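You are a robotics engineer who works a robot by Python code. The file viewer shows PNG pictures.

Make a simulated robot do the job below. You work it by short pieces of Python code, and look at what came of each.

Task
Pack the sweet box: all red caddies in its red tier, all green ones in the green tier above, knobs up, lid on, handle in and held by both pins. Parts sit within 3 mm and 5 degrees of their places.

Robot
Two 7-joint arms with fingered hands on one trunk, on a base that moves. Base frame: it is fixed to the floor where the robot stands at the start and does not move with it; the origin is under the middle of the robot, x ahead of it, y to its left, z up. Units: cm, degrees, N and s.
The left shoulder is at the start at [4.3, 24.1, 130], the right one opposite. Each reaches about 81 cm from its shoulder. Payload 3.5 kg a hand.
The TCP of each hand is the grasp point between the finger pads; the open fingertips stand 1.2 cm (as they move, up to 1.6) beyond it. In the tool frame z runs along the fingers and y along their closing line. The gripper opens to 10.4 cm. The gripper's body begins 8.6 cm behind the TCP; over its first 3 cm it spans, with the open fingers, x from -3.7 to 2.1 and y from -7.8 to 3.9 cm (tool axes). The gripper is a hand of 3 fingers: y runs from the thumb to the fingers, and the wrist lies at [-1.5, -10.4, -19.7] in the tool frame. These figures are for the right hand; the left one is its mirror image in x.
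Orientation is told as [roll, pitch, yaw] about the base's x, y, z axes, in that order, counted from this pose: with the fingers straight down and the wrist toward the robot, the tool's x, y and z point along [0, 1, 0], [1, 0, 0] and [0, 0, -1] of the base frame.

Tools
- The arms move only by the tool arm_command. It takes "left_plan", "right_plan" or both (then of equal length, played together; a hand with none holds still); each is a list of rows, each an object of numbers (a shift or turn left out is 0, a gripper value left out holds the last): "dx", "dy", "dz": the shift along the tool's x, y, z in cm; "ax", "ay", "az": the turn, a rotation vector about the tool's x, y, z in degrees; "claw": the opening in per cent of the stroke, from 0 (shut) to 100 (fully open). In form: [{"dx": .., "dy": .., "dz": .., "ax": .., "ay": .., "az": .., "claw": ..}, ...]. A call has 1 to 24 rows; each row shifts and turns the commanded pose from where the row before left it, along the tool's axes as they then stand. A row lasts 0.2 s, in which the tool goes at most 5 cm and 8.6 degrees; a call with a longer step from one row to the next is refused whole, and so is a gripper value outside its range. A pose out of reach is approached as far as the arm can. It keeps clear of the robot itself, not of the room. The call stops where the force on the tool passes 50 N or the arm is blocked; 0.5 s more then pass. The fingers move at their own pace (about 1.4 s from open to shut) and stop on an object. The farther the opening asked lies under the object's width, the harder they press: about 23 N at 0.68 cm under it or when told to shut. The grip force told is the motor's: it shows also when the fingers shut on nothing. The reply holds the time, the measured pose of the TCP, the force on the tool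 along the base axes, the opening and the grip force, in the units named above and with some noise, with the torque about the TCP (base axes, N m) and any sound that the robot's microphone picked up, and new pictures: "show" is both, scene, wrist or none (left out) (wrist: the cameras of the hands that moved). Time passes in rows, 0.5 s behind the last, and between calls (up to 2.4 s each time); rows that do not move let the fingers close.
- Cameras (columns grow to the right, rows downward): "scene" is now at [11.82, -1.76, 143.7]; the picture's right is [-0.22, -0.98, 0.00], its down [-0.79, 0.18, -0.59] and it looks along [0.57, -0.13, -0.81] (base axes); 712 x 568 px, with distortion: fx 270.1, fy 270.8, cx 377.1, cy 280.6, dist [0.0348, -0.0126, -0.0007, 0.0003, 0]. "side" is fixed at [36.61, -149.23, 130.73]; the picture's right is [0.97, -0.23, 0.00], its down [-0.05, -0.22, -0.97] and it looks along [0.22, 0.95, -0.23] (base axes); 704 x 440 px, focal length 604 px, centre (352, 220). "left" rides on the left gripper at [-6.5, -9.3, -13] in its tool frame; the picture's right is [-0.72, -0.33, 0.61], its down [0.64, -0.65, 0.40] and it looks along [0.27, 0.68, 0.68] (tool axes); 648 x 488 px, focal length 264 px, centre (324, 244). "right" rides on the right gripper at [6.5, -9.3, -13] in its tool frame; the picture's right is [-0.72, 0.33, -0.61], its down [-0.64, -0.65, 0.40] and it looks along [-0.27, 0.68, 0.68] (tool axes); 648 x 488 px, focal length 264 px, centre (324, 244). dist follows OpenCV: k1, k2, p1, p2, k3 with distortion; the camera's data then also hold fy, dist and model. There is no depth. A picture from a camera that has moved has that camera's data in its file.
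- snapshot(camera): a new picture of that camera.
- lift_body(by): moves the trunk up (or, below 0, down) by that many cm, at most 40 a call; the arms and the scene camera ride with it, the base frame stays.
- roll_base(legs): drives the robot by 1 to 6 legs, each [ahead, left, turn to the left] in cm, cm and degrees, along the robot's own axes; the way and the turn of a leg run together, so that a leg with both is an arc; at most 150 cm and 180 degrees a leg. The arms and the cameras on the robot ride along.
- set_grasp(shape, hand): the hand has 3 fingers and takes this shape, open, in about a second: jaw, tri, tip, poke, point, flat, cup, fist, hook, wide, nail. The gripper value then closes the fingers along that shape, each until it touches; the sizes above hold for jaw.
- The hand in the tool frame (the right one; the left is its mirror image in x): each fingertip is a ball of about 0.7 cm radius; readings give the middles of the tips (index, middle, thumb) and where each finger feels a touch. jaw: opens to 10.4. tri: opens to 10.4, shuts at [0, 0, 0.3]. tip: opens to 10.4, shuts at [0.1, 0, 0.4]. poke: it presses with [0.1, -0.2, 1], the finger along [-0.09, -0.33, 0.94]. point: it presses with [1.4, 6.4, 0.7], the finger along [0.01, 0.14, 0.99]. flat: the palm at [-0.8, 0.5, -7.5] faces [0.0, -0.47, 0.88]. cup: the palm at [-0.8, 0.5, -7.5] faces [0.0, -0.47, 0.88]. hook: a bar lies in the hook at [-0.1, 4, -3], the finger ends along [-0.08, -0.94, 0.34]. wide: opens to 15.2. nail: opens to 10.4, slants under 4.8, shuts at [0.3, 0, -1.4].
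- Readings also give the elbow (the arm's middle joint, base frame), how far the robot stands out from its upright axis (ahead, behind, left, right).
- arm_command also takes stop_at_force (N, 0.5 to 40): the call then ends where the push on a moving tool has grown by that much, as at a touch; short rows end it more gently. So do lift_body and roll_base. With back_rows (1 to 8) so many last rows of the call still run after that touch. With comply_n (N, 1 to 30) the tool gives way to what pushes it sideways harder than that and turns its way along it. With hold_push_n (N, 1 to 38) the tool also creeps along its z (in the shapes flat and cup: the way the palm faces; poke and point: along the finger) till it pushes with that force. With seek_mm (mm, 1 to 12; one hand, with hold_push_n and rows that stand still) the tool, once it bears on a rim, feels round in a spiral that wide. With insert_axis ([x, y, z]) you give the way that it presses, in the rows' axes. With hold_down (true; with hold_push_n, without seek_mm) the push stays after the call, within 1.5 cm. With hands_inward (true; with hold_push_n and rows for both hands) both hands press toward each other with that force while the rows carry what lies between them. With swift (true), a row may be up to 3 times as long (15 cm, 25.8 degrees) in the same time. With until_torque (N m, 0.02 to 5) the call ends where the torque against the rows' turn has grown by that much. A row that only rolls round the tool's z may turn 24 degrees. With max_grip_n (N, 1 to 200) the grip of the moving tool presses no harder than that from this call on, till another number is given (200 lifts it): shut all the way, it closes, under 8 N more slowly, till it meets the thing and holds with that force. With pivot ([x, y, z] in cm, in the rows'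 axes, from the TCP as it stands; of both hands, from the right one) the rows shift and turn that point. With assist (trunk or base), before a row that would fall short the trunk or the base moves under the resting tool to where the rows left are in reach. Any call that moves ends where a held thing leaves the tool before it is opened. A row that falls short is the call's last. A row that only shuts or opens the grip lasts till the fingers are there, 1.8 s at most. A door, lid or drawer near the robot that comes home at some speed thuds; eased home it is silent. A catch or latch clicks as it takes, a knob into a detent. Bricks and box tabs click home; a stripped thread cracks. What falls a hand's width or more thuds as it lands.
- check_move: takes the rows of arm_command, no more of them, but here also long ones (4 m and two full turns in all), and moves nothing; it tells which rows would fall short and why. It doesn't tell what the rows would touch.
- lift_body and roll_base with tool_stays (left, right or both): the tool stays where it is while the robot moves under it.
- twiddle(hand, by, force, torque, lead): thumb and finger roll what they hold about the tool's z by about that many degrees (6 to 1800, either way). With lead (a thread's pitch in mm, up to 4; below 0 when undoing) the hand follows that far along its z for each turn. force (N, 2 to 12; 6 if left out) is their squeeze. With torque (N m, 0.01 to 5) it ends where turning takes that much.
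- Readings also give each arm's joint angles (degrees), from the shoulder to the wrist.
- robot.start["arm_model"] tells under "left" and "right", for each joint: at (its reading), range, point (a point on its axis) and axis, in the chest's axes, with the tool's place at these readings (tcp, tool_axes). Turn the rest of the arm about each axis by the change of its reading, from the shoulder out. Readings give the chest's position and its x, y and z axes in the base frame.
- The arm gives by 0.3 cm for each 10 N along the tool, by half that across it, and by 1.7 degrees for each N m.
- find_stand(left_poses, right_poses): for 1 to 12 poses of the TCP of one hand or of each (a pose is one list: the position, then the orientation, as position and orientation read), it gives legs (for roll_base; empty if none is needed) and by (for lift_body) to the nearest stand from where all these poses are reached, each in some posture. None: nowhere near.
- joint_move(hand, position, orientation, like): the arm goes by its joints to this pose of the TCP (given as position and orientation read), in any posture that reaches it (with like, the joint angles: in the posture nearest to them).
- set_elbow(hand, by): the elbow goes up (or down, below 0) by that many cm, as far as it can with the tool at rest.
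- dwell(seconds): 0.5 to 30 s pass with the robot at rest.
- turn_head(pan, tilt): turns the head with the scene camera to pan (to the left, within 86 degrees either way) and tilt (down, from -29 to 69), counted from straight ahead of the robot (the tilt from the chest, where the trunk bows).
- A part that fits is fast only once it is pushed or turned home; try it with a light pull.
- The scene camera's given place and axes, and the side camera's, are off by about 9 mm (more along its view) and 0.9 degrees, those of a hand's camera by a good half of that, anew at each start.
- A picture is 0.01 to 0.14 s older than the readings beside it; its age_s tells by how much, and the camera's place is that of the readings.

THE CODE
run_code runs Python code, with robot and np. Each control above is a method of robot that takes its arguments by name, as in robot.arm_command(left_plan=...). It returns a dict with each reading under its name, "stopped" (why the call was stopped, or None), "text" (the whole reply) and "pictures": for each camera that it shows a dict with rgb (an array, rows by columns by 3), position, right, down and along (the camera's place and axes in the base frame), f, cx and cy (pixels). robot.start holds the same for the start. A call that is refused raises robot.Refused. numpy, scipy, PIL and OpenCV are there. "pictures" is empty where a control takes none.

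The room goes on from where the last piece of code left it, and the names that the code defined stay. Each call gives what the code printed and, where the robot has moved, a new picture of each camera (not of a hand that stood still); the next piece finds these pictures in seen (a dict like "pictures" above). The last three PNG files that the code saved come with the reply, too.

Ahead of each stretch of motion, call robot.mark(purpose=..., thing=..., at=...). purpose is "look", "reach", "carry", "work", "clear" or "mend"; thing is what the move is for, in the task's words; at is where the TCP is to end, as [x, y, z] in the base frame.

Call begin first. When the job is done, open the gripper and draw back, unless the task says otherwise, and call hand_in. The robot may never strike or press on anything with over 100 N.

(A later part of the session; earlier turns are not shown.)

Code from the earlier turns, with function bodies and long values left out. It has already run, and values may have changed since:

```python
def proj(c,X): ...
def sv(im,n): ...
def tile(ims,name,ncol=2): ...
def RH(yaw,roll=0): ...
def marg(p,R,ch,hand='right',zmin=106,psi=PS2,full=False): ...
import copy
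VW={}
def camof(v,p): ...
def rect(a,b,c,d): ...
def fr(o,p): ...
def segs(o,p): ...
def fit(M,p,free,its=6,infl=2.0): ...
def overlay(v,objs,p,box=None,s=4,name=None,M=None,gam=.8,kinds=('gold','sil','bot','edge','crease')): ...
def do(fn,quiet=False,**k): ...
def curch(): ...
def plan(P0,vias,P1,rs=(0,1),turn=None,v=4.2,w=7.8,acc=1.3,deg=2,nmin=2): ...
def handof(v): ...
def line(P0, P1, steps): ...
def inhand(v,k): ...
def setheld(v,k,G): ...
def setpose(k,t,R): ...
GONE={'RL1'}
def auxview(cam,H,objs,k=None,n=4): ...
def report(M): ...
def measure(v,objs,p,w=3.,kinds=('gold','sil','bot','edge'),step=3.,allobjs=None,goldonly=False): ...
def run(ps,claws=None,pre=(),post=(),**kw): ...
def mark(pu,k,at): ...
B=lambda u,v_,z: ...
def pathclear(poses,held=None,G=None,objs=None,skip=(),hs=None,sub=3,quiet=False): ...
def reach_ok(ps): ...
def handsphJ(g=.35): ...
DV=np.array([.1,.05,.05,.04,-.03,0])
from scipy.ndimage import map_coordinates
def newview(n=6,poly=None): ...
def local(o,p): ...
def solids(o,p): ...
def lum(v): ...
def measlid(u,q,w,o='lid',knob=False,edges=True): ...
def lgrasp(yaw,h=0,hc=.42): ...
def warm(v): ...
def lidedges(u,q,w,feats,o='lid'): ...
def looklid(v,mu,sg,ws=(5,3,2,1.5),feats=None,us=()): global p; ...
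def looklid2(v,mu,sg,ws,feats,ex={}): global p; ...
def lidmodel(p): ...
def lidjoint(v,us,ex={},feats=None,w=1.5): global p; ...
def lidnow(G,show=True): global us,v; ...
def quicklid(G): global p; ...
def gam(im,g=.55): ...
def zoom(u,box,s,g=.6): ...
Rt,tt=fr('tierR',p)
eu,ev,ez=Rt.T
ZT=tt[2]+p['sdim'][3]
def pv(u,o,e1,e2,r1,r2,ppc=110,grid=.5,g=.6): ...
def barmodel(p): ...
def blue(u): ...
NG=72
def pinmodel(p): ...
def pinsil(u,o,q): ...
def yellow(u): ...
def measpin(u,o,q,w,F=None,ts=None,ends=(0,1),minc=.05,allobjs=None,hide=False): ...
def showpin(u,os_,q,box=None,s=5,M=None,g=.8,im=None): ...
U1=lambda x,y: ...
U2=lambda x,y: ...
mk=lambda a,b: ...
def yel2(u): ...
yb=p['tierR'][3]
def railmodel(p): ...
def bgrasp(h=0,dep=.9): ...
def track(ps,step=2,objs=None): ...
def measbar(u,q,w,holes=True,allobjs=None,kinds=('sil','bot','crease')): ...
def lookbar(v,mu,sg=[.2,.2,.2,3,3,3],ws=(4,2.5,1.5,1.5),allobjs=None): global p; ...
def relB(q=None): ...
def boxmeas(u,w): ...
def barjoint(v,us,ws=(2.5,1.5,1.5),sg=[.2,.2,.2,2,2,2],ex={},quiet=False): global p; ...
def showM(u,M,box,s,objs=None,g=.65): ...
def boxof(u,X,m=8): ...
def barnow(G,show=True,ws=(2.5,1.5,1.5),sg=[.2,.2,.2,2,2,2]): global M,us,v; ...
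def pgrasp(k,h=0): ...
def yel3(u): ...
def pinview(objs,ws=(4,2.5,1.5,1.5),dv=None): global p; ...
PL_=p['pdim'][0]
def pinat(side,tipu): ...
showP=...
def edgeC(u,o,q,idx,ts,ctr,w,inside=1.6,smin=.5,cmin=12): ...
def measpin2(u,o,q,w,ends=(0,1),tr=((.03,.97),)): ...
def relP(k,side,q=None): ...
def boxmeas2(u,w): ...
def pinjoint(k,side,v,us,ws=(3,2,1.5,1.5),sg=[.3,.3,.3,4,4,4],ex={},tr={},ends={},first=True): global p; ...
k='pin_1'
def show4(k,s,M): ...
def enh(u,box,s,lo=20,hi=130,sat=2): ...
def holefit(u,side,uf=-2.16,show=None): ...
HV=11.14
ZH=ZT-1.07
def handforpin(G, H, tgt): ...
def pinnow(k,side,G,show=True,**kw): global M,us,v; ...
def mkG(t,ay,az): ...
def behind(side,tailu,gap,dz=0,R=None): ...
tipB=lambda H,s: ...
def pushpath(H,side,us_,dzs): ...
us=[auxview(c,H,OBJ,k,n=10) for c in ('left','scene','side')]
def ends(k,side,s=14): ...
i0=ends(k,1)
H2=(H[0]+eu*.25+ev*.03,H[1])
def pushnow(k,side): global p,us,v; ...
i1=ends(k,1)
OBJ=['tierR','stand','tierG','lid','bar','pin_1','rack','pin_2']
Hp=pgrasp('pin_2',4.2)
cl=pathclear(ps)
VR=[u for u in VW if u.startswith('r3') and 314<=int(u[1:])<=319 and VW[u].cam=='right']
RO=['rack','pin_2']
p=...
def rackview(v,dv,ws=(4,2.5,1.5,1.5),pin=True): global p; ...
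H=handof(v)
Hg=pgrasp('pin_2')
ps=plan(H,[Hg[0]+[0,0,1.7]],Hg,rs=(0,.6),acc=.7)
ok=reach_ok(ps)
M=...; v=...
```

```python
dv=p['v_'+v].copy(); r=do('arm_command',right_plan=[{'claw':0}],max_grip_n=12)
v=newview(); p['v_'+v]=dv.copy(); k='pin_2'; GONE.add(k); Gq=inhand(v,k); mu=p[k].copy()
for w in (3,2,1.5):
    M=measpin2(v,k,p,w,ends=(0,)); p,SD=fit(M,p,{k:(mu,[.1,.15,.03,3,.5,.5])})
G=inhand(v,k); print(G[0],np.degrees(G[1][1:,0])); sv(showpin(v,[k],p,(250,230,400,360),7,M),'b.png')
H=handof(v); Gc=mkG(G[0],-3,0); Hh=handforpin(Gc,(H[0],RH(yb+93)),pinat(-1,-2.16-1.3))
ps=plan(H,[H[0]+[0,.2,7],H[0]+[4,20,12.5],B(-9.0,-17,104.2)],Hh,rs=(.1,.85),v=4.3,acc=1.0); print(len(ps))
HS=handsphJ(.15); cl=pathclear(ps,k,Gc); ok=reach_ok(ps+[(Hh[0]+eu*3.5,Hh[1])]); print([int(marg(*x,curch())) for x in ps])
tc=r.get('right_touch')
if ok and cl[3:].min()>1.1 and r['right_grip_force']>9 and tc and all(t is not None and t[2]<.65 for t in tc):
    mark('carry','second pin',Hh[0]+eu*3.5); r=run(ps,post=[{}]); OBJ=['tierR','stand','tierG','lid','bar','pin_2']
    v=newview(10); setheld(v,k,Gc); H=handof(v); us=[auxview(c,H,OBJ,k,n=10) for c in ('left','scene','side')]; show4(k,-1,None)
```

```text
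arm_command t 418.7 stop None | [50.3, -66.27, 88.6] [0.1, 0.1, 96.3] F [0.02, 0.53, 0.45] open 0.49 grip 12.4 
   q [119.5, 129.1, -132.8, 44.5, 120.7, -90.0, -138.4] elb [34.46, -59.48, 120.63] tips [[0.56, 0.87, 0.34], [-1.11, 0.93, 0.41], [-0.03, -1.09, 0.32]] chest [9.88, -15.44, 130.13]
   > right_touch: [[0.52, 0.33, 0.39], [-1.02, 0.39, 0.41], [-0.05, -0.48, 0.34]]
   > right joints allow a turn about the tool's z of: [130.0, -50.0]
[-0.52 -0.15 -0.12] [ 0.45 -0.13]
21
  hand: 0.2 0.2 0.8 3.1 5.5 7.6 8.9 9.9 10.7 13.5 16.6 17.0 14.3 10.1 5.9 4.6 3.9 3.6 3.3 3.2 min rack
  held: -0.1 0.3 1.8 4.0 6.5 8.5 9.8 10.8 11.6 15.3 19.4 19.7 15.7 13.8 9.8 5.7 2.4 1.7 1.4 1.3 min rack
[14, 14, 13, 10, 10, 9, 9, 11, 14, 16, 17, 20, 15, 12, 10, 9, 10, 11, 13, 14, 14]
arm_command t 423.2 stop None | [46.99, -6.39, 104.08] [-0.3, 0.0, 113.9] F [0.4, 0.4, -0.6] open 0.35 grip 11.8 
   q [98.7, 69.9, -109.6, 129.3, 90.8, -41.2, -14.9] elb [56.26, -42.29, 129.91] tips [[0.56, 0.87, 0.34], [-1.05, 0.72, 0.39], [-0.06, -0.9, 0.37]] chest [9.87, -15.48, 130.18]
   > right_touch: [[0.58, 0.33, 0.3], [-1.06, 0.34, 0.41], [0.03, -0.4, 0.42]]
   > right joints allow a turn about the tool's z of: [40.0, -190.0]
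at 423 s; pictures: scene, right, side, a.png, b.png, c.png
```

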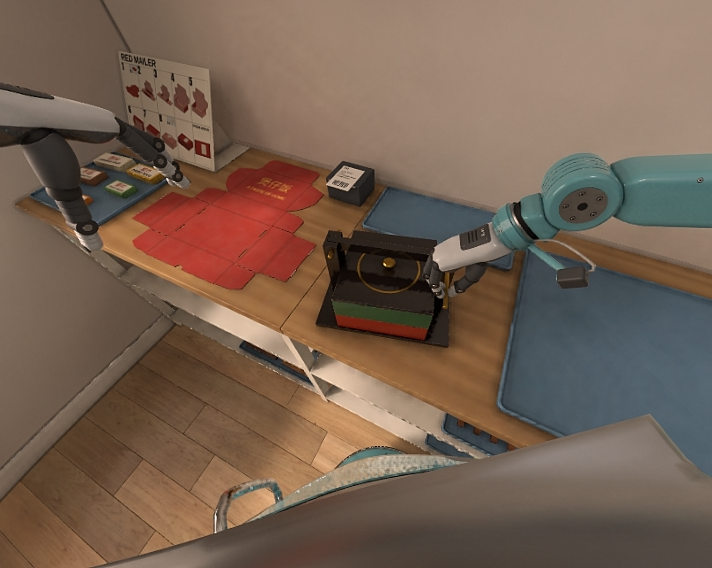

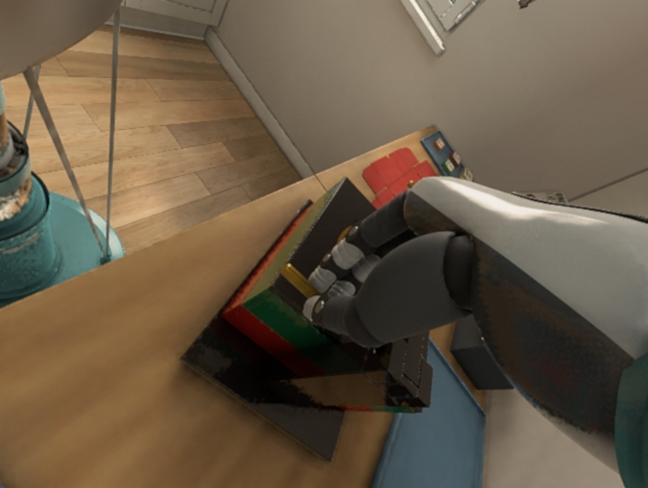

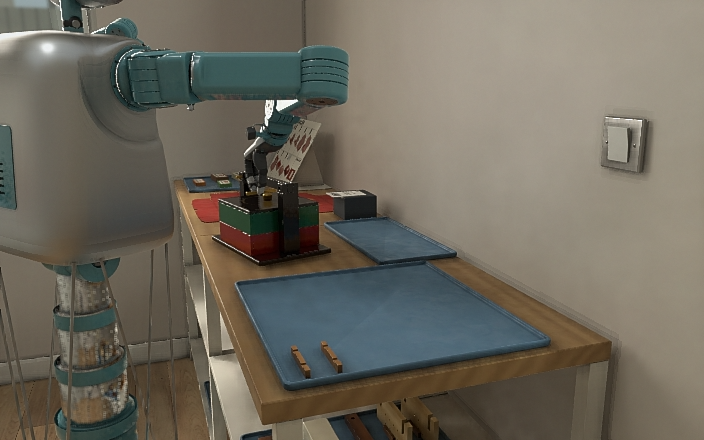

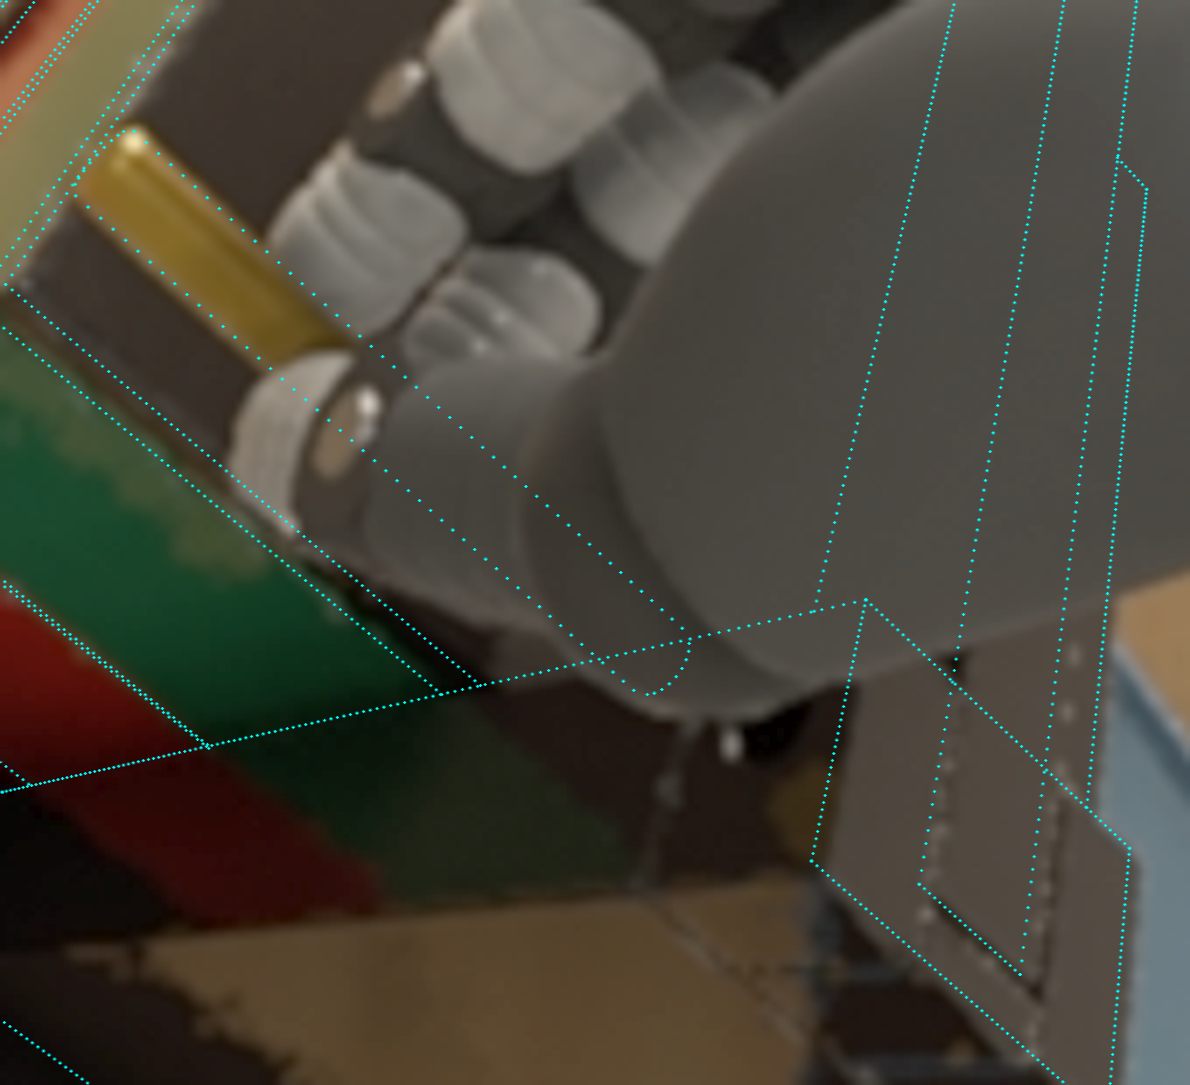

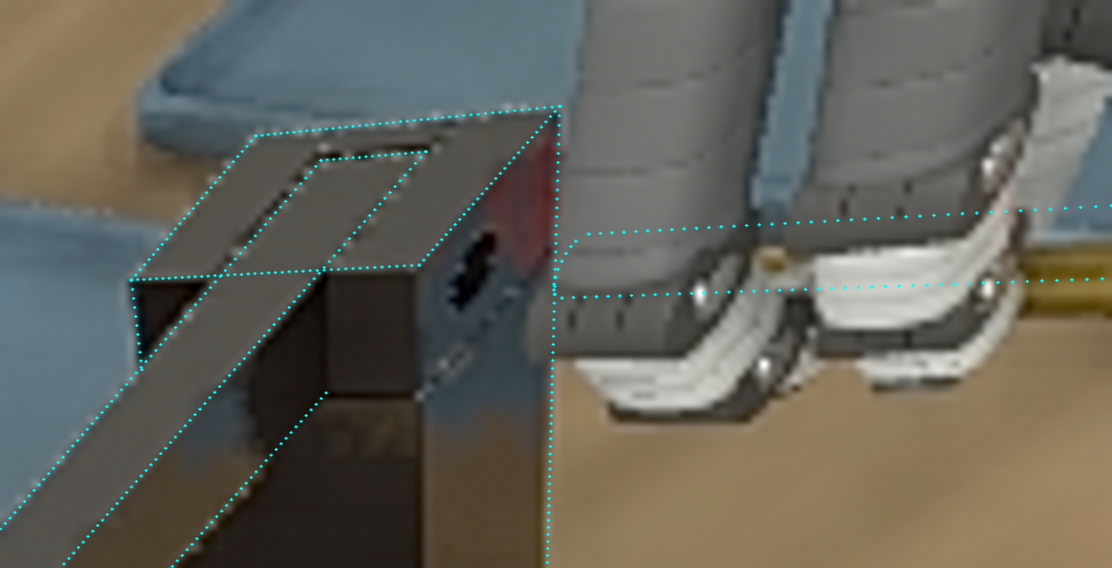

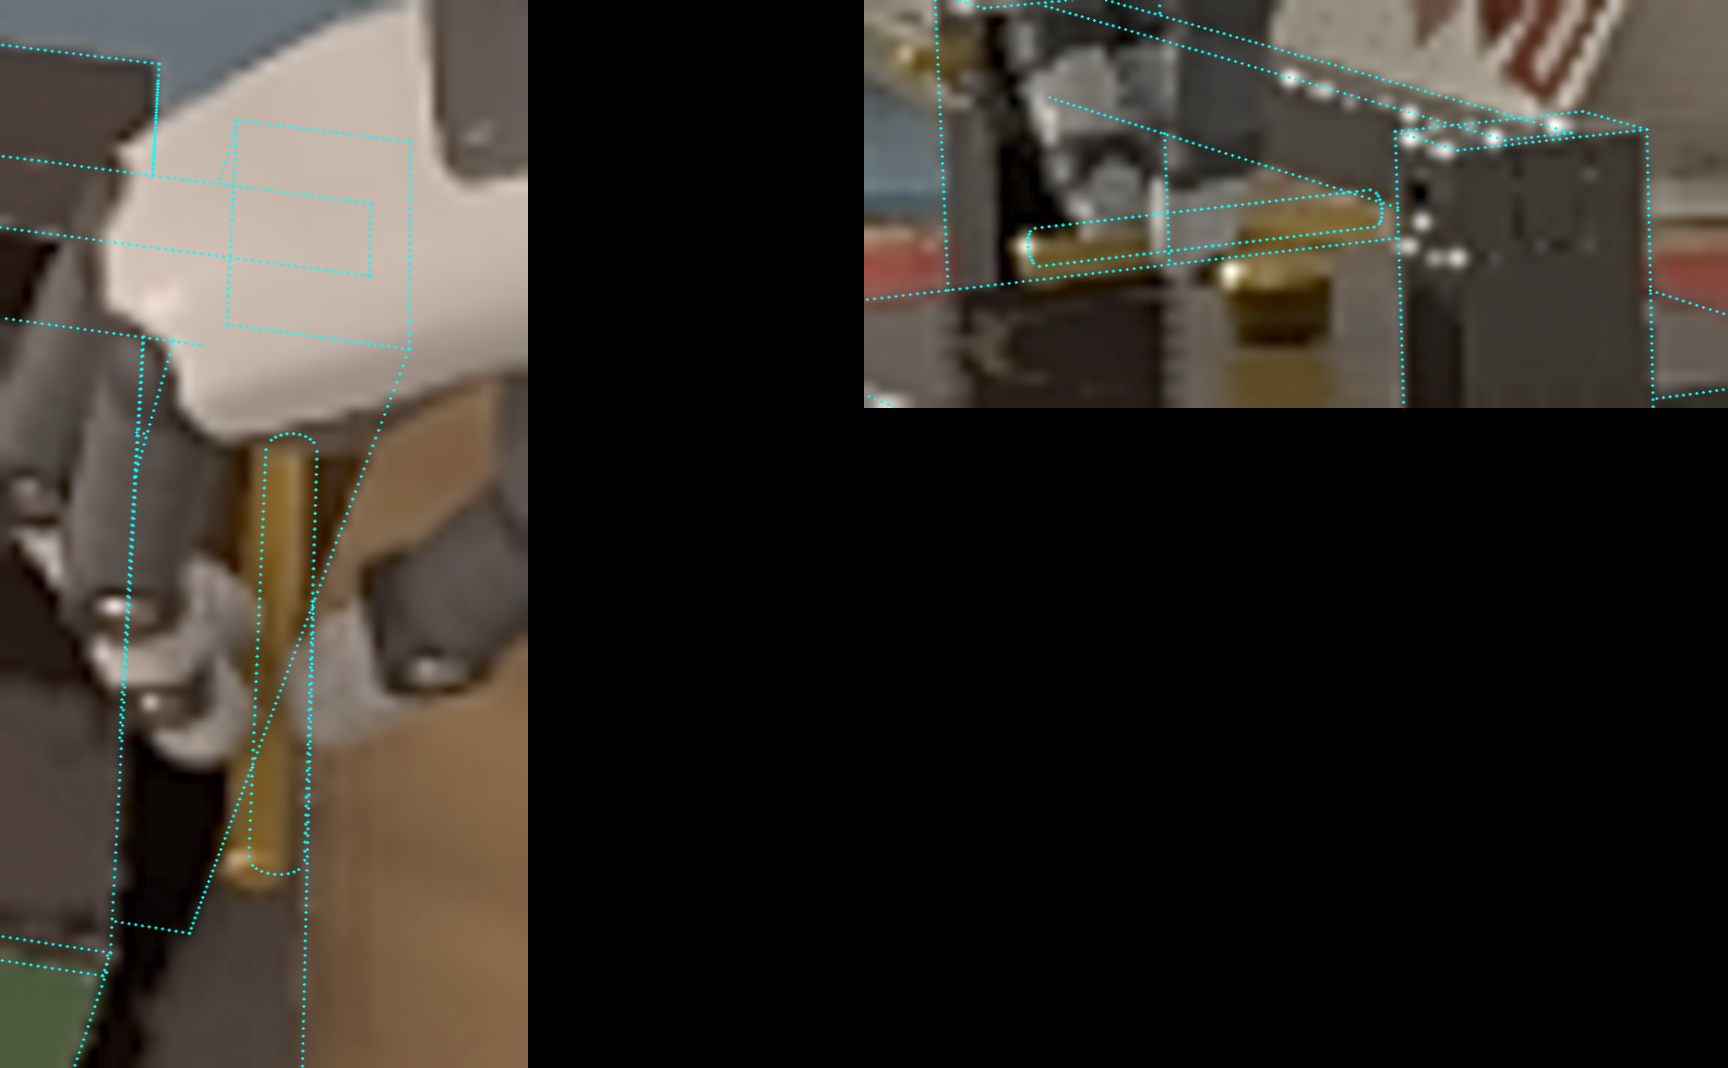

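```python
Gt=inhand(v,k)
for w in (5,3,2,1.5):
    M=boxmeas2(v,w); p,SD=fit(M,p,{'v_'+v:(DV,[.2]*6)})
report(M); print(p['v_'+v],SD['v_'+v]); setheld(v,k,(Gt[0]+[-.05,.1,.08],Gt[1])); print(relP(k,-1))
PX=lambda s:[B(a,s*11.1+b,ZH+z) for a in (-12.5,2.5) for b in (-2.5,2.5) for z in (-2,2)]
G,M=pinjoint(k,-1,v,us,ws=(3,2.5,1.5,1.5),first=False); show4(k,-1,M)
sv(showM(v,M,(170,170,450,470),4),'a.png')
```

```text
r355/tierR:16+0g/0.15 r355/stand:69+0g/0.24 r355/tierG:21+0g/0.55 r355/lid:17+0g/0.01 r355/bar:7+0g/0.54
[ 0.   -0.07  0.19 -0.1   0.01  0.04] [0.06 0.07 0.05 0.11 0.12 0.1 ]
tip [-3.37  0.04 -0.39] centre [-7.07  0.07 -0.4 ] yaw -0.35 pitch(up) 0.16
    r355/pin_2:21+0g/0.63 r355/pin_2:21+0g/0.14 r355/pin_2:7+0g/0.86 lx356/pin_2:12+0g/0.23 lx356/pin_2:17+0g/0.16 lx356/pin_2:1+0g/0.88 sx357/pin_2:19+0g/0.22 sx357/pin_2:20+0g/0.26 sx357/pin_2:2+0g/0.11 sx358/pin_2:9+0g/0.75 sx358/pin_2:10+0g/0.18 sx358/pin_2:3+0g/0.20
   sd [0.04 0.02 0.03 0.33 3.74 1.43] in hand [-0.54 -0.09  0.06] [-3.93 -1.42] dv [ 0.01 -0.06  0.19 -0.07  0.01  0.03] 
   tip [-3.39 -0.06 -0.4 ] centre [-7.09  0.02 -0.5 ] yaw -1.26 pitch(up) 1.57
at 423 s; pictures: b.png, c.png, a.png
```

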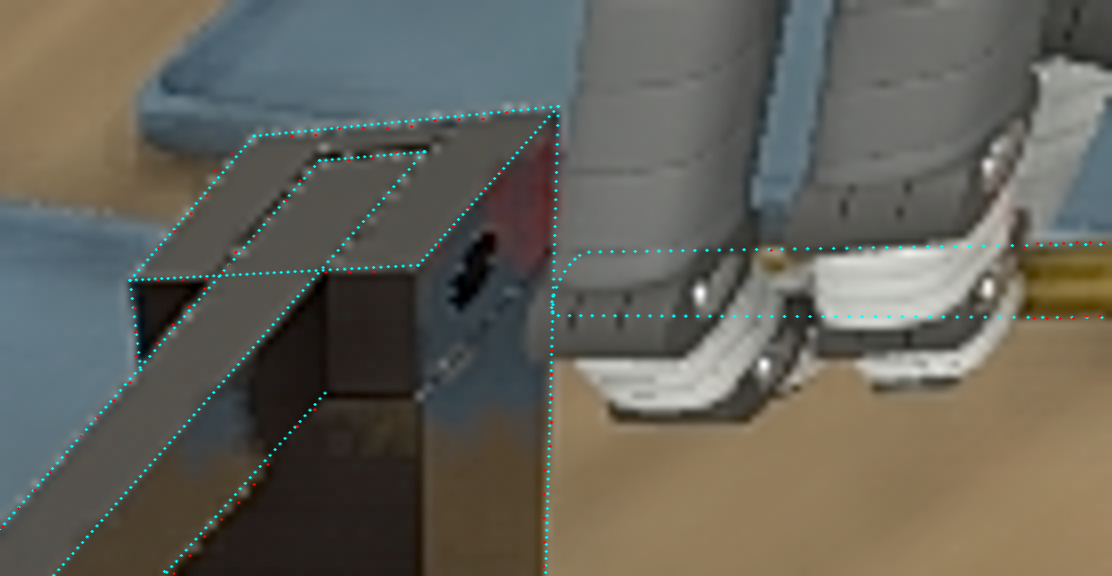

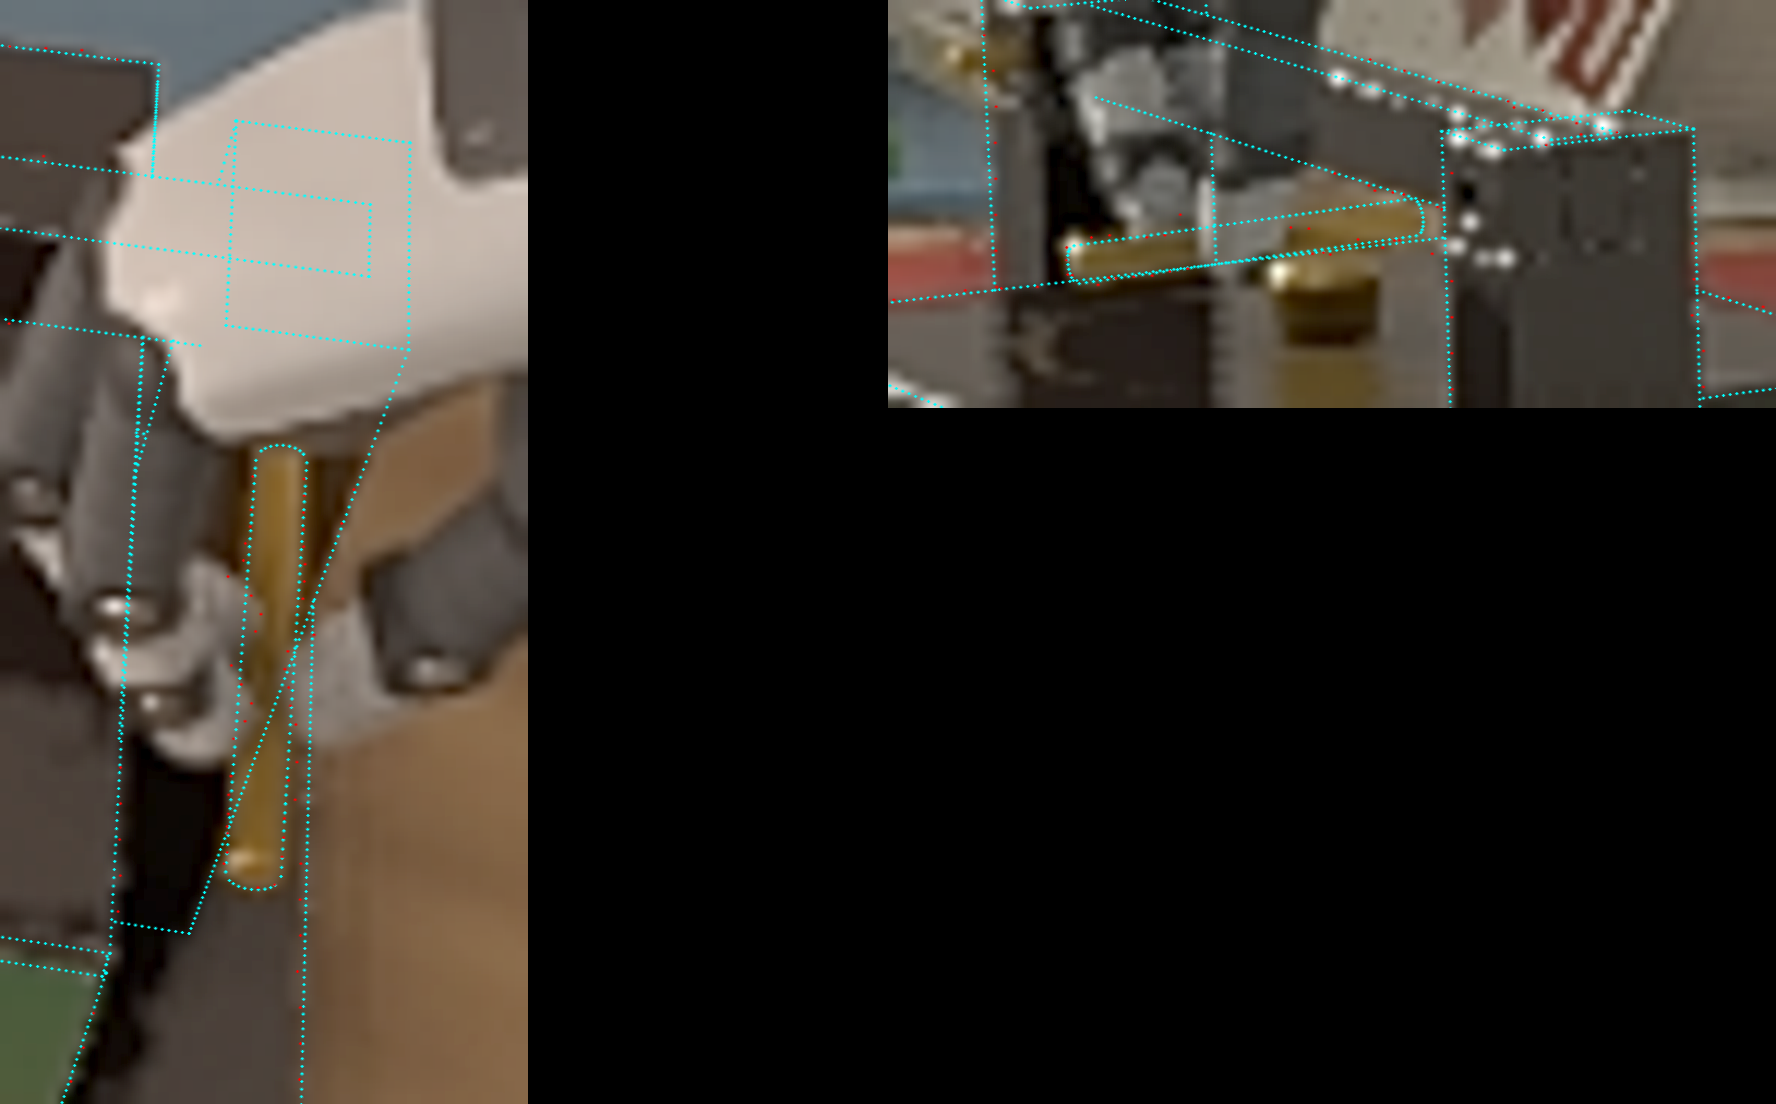

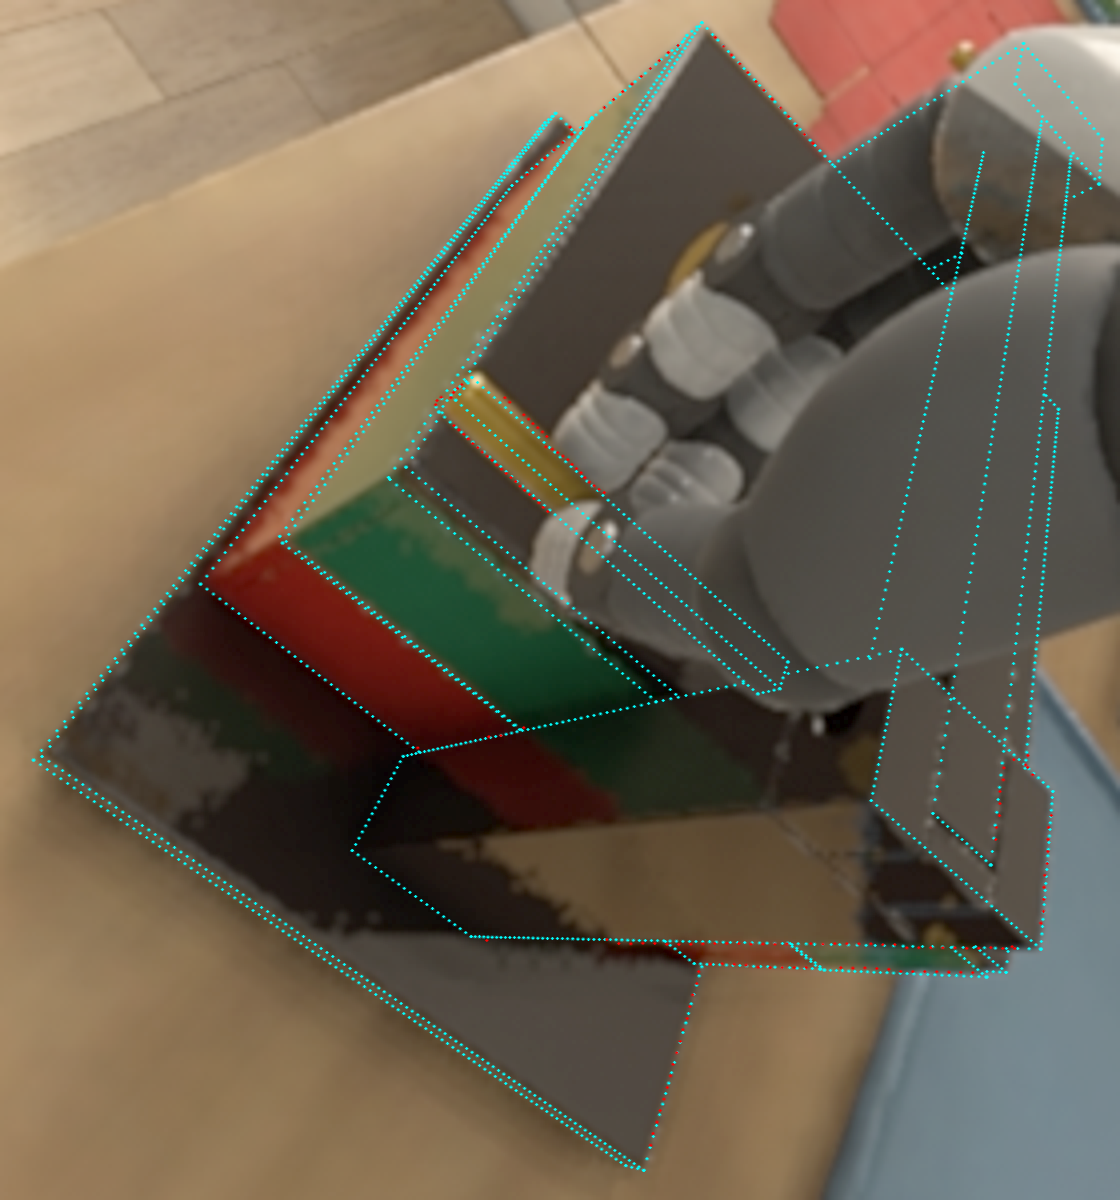

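```python
def boxmeas2(u,w):
    M=boxmeas(u,w)+measure(u,['bar'],p,w,kinds=('sil','bot'),allobjs=OBJ)
    if VW[u].cam=='right': M+=measure(u,['stand'],p,w,kinds=('bot',),allobjs=OBJ)
    return M
G,M=pinjoint(k,-1,v,us,ws=(1.5,1.5,1.5),ex={'pdim':(p['pdim'].copy(),[0,.05,0])},first=False,tr={'scene':((.03,.28),(.72,.97))}); print(p['pdim'])
holefit(us[0],-1)
for u in ('sx322','sx334','sx299'): holefit(u,-1)
ims=[pv(v,B(-2.16,0,ZT),-ev,-ez,(9.6,13.),(-.4,2.6),150,g=.55),pv(us[0],B(-2.16,0,ZT),-ev,-ez,(9.6,13.),(-.4,2.6),150,g=.7),pv('sx334',B(-2.16,0,ZT),-ev,-ez,(9.6,13.),(-.4,2.6),150,g=.7)]; tile(ims,'b.png',3)
sv(showP(v,k,-1,7,M,box=(270,245,440,400)),'a.png')
```

```text
r355/pin_2:24+0g/0.51 r355/pin_2:20+0g/0.10 r355/pin_2:4+0g/0.46 lx356/pin_2:12+0g/0.25 lx356/pin_2:17+0g/0.16 sx357/pin_2:10+0g/0.10 sx357/pin_2:12+0g/0.19 sx357/pin_2:2+0g/0.21 sx358/pin_2:11+0g/1.09 sx358/pin_2:10+0g/0.09 sx358/pin_2:2+0g/0.12
   sd [0.04 0.02 0.03 0.33 3.78 1.4 ] in hand [-0.66 -0.01  0.21] [-4.4  -0.07] dv [-0.01 -0.17  0.04 -0.23 -0.18 -0.12] 
   tip [-3.41 -0.09 -0.54] centre [-7.11  0.01 -0.56] yaw -1.65 pitch(up) 0.27
[3.7  0.41 0.05]
lx356 -1 -2.16 centre dv -0.028 dz -0.049 r 0.462 n 36 rms 0.017 lo 2 hi 34
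sx322 -1 -2.16 centre dv 0.022 dz 0.002 r 0.386 n 36 rms 0.016 lo 2 hi 23
sx334 -1 -2.16 centre dv 0.124 dz -0.126 r 0.341 n 36 rms 0.028 lo 3 hi 23
sx299 -1 -2.16 centre dv -0.047 dz -0.008 r 0.394 n 36 rms 0.031 lo 2 hi 25
at 423 s; pictures: b.png, a.png
```

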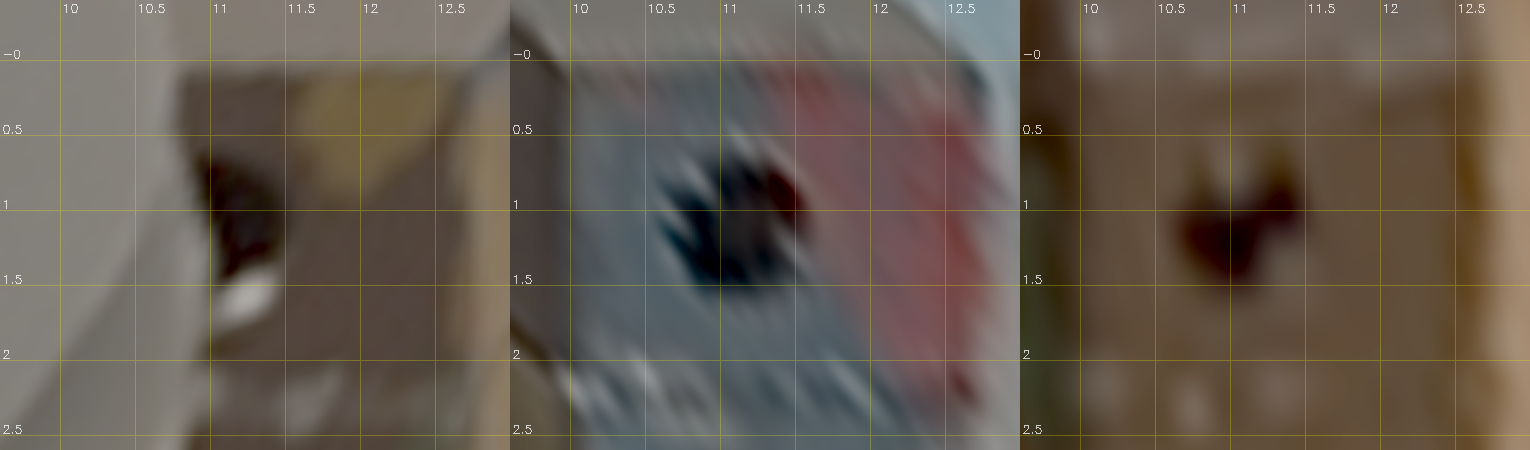

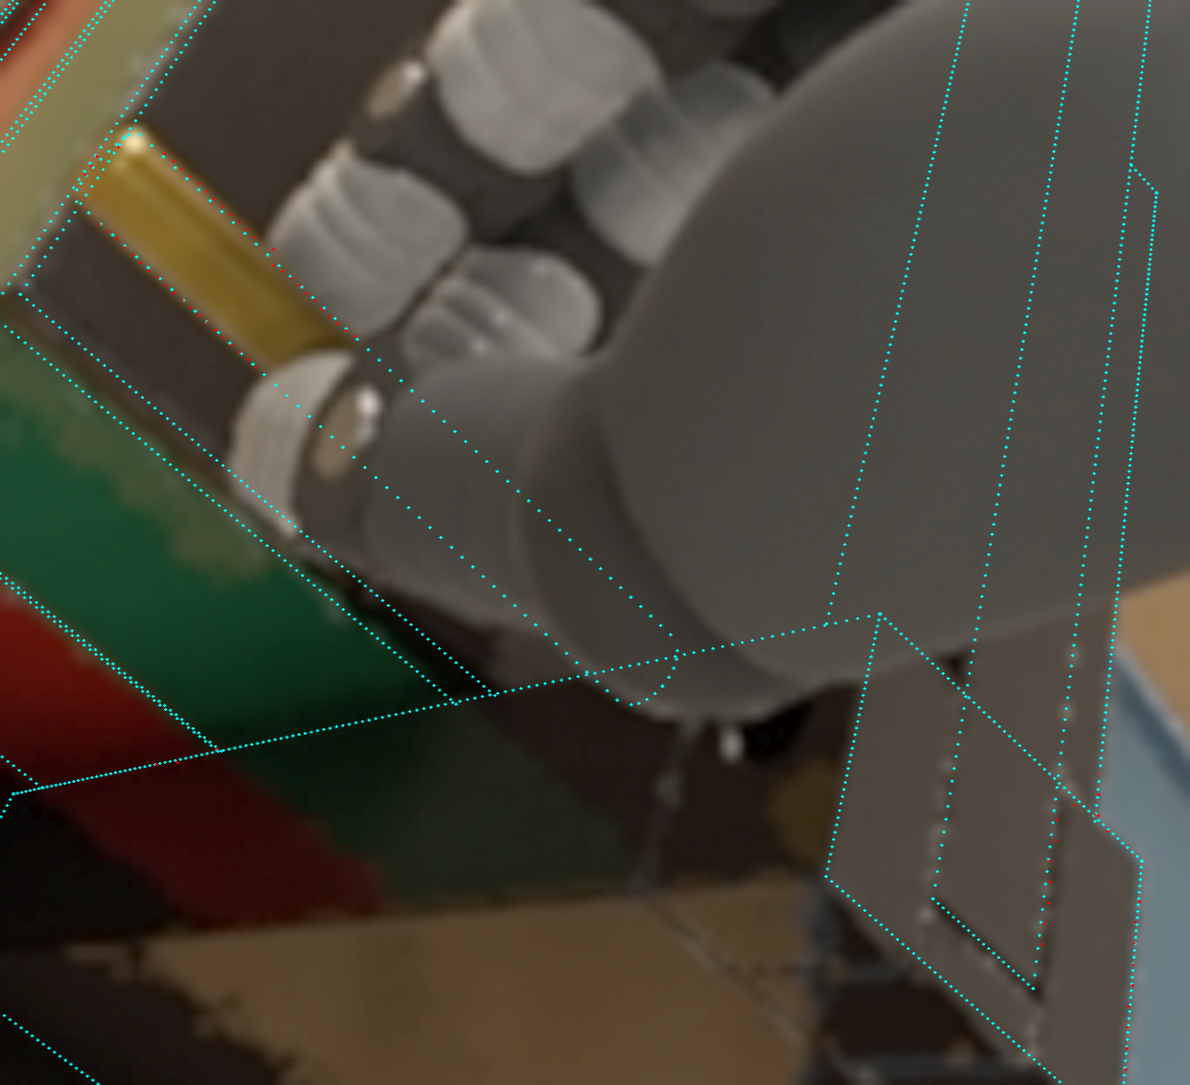

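```python
_local1=local
def local(o,p):
    if o=='stand':
        hu,v0,v1,zp,bu,bv,zb=p['sdim']; return [(rect(-hu,hu,v0,v1),zb,zp),(rect(-hu,hu,-v1,-v0),zb,zp),(rect(-bu,bu,-bv,bv),zb-p['xdim'][3],zb)],np.zeros((0,2,3)),'edge'
    return _local1(o,p)
p['xdim'][3]=.8
Vs=['r320','r324','r332','r290','lx321','sx322','sx323','lx356','sx357','sx358']
q=copy.deepcopy(p)
for w in (2,1.5):
    M=[m for u in Vs for m in measure(u,['stand'],q,w,kinds=('bot',),allobjs=OBJ)]; q,SD=fit(M,q,{'xdim':(None,[0,0,0,.5])})
report(M); print(q['xdim'],SD)
for u in Vs[:0]: pass
F=VW[v].pic['rgbf']; R_,t_=fr(k,p); c=camof(v,p); gi,_=pinsil(v,k,p); S_=segs(k,p)
for t in (.06,.15,.24):
    a=proj(c,S_[gi[0],0]+(S_[gi[0],1]-S_[gi[0],0])*t); b=proj(c,S_[gi[1],0]+(S_[gi[1],1]-S_[gi[1],0])*t); d=(b-a)/np.linalg.norm(b-a); s=np.arange(-4,17,1.); X=a+s[:,None]*d-.5
    print(t,'%.1f'%np.linalg.norm(b-a),np.round(map_coordinates(F[...,0],[X[:,1],X[:,0]],order=1)).astype(int))
sv(showM(v,boxmeas2(v,1.5),(170,170,450,470),4),'a.png')
```

```text
r320/stand:7+0g/1.22 r324/stand:73+0g/1.00 r332/stand:86+0g/0.95 r290/stand:92+0g/0.08 lx321/stand:84+0g/0.28 sx322/stand:43+0g/0.20 sx323/stand:26+0g/0.72 lx356/stand:84+0g/0.28 sx357/stand:43+0g/0.26 sx358/stand:25+0g/0.86
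[9.74 9.04 5.29 0.86] {'xdim': array([0.  , 0.  , 0.  , 0.03])}
0.06 13.1 [ 33  33  35  58  98 120 110  99 101 107 105 101 100 101 101 101  94  71  44  34  33]
0.15 13.0 [31 31 34 54 81 97 90 86 91 96 95 93 94 94 94 95 91 67 39 31 31]
0.24 12.9 [75 70 69 69 71 72 70 71 77 82 82 81 83 87 90 92 88 58 36 30 30]
at 423 s; pictures: a.png
```

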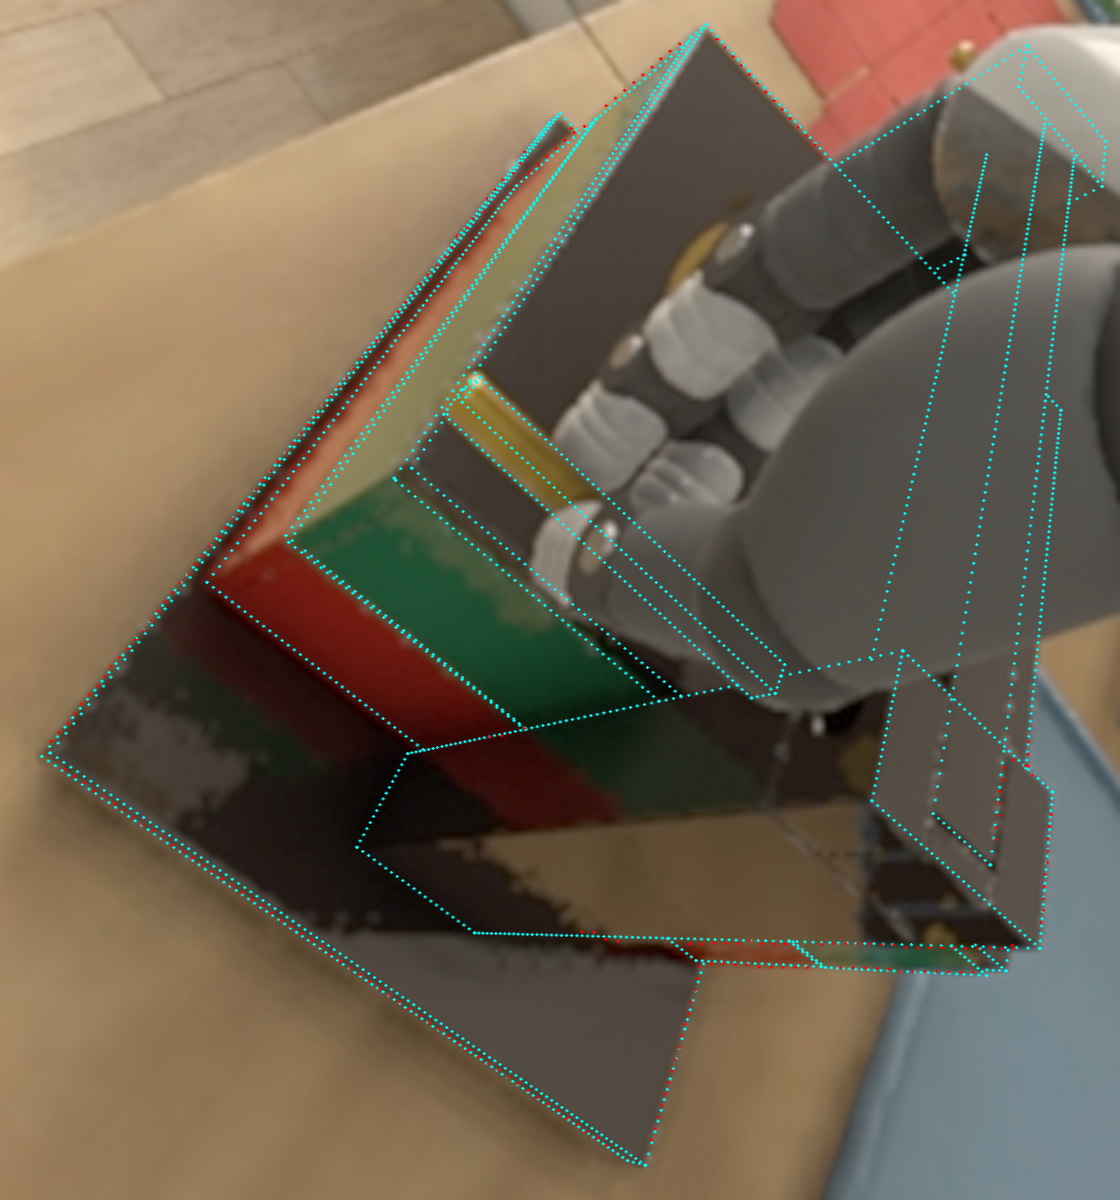

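```python
def boxmeas2(u,w):
    M=boxmeas(u,w)+measure(u,['bar'],p,w,kinds=('sil','bot'),allobjs=OBJ)
    if VW[u].cam=='right': M+=measure(u,['stand'],p,w,kinds=('crease',),allobjs=OBJ)
    return M
_measpin2=measpin2
def measpin2(u,o,q,w,ends=(0,1),tr=((.03,.97),)):
    M=_measpin2(u,o,q,w,ends,tr); out=[]
    for m in M:
        if VW[u].cam=='right' and TRIM and m['I'][0]<12+NG and m['n'][0,1]<0:
            s=m['T']<.19; m={a:(b[s] if isinstance(b,np.ndarray) else b) for a,b in m.items()}
        if len(m['I']): out.append(m)
    return out
TRIM=True; TR2={'scene':((.03,.28),(.72,.97)),'side':((.05,.33),(.72,.95))}
for w in (3,2,1.5):
    Gt=inhand(v,k); M=boxmeas2(v,w); p,SD=fit(M,p,{'v_'+v:(DV,[.15]*6)})
setheld(v,k,mkG([-.54,-.07,.03],-4,-.7))
G,M=pinjoint(k,-1,v,us,ws=(1.5,1.5,1.5),ex={'pdim':(p['pdim'].copy(),[0,.05,0])},first=False,tr=TR2); print(p['pdim'])
show4(k,-1,M)
```

```text
r355/pin_2:11+0g/0.29 r355/pin_2:21+0g/0.10 r355/pin_2:3+0g/0.30 lx356/pin_2:12+0g/0.40 lx356/pin_2:16+0g/0.26 sx357/pin_2:11+0g/0.17 sx357/pin_2:12+0g/0.19 sx357/pin_2:2+0g/0.16 sx358/pin_2:8+0g/0.65 sx358/pin_2:9+0g/0.11 sx358/pin_2:2+0g/0.26
   sd [0.04 0.03 0.03 0.36 3.77 1.43] in hand [-0.59 -0.07  0.09] [-4.26 -0.35] dv [ 0.03 -0.05  0.17 -0.05 -0.07 -0.05] 
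   tip [-3.35 -0.06 -0.49] centre [-7.05  0.04 -0.52] yaw -1.49 pitch(up) 0.50
[3.7  0.42 0.05]
at 423 s; pictures: a.png, b.png, c.png
```

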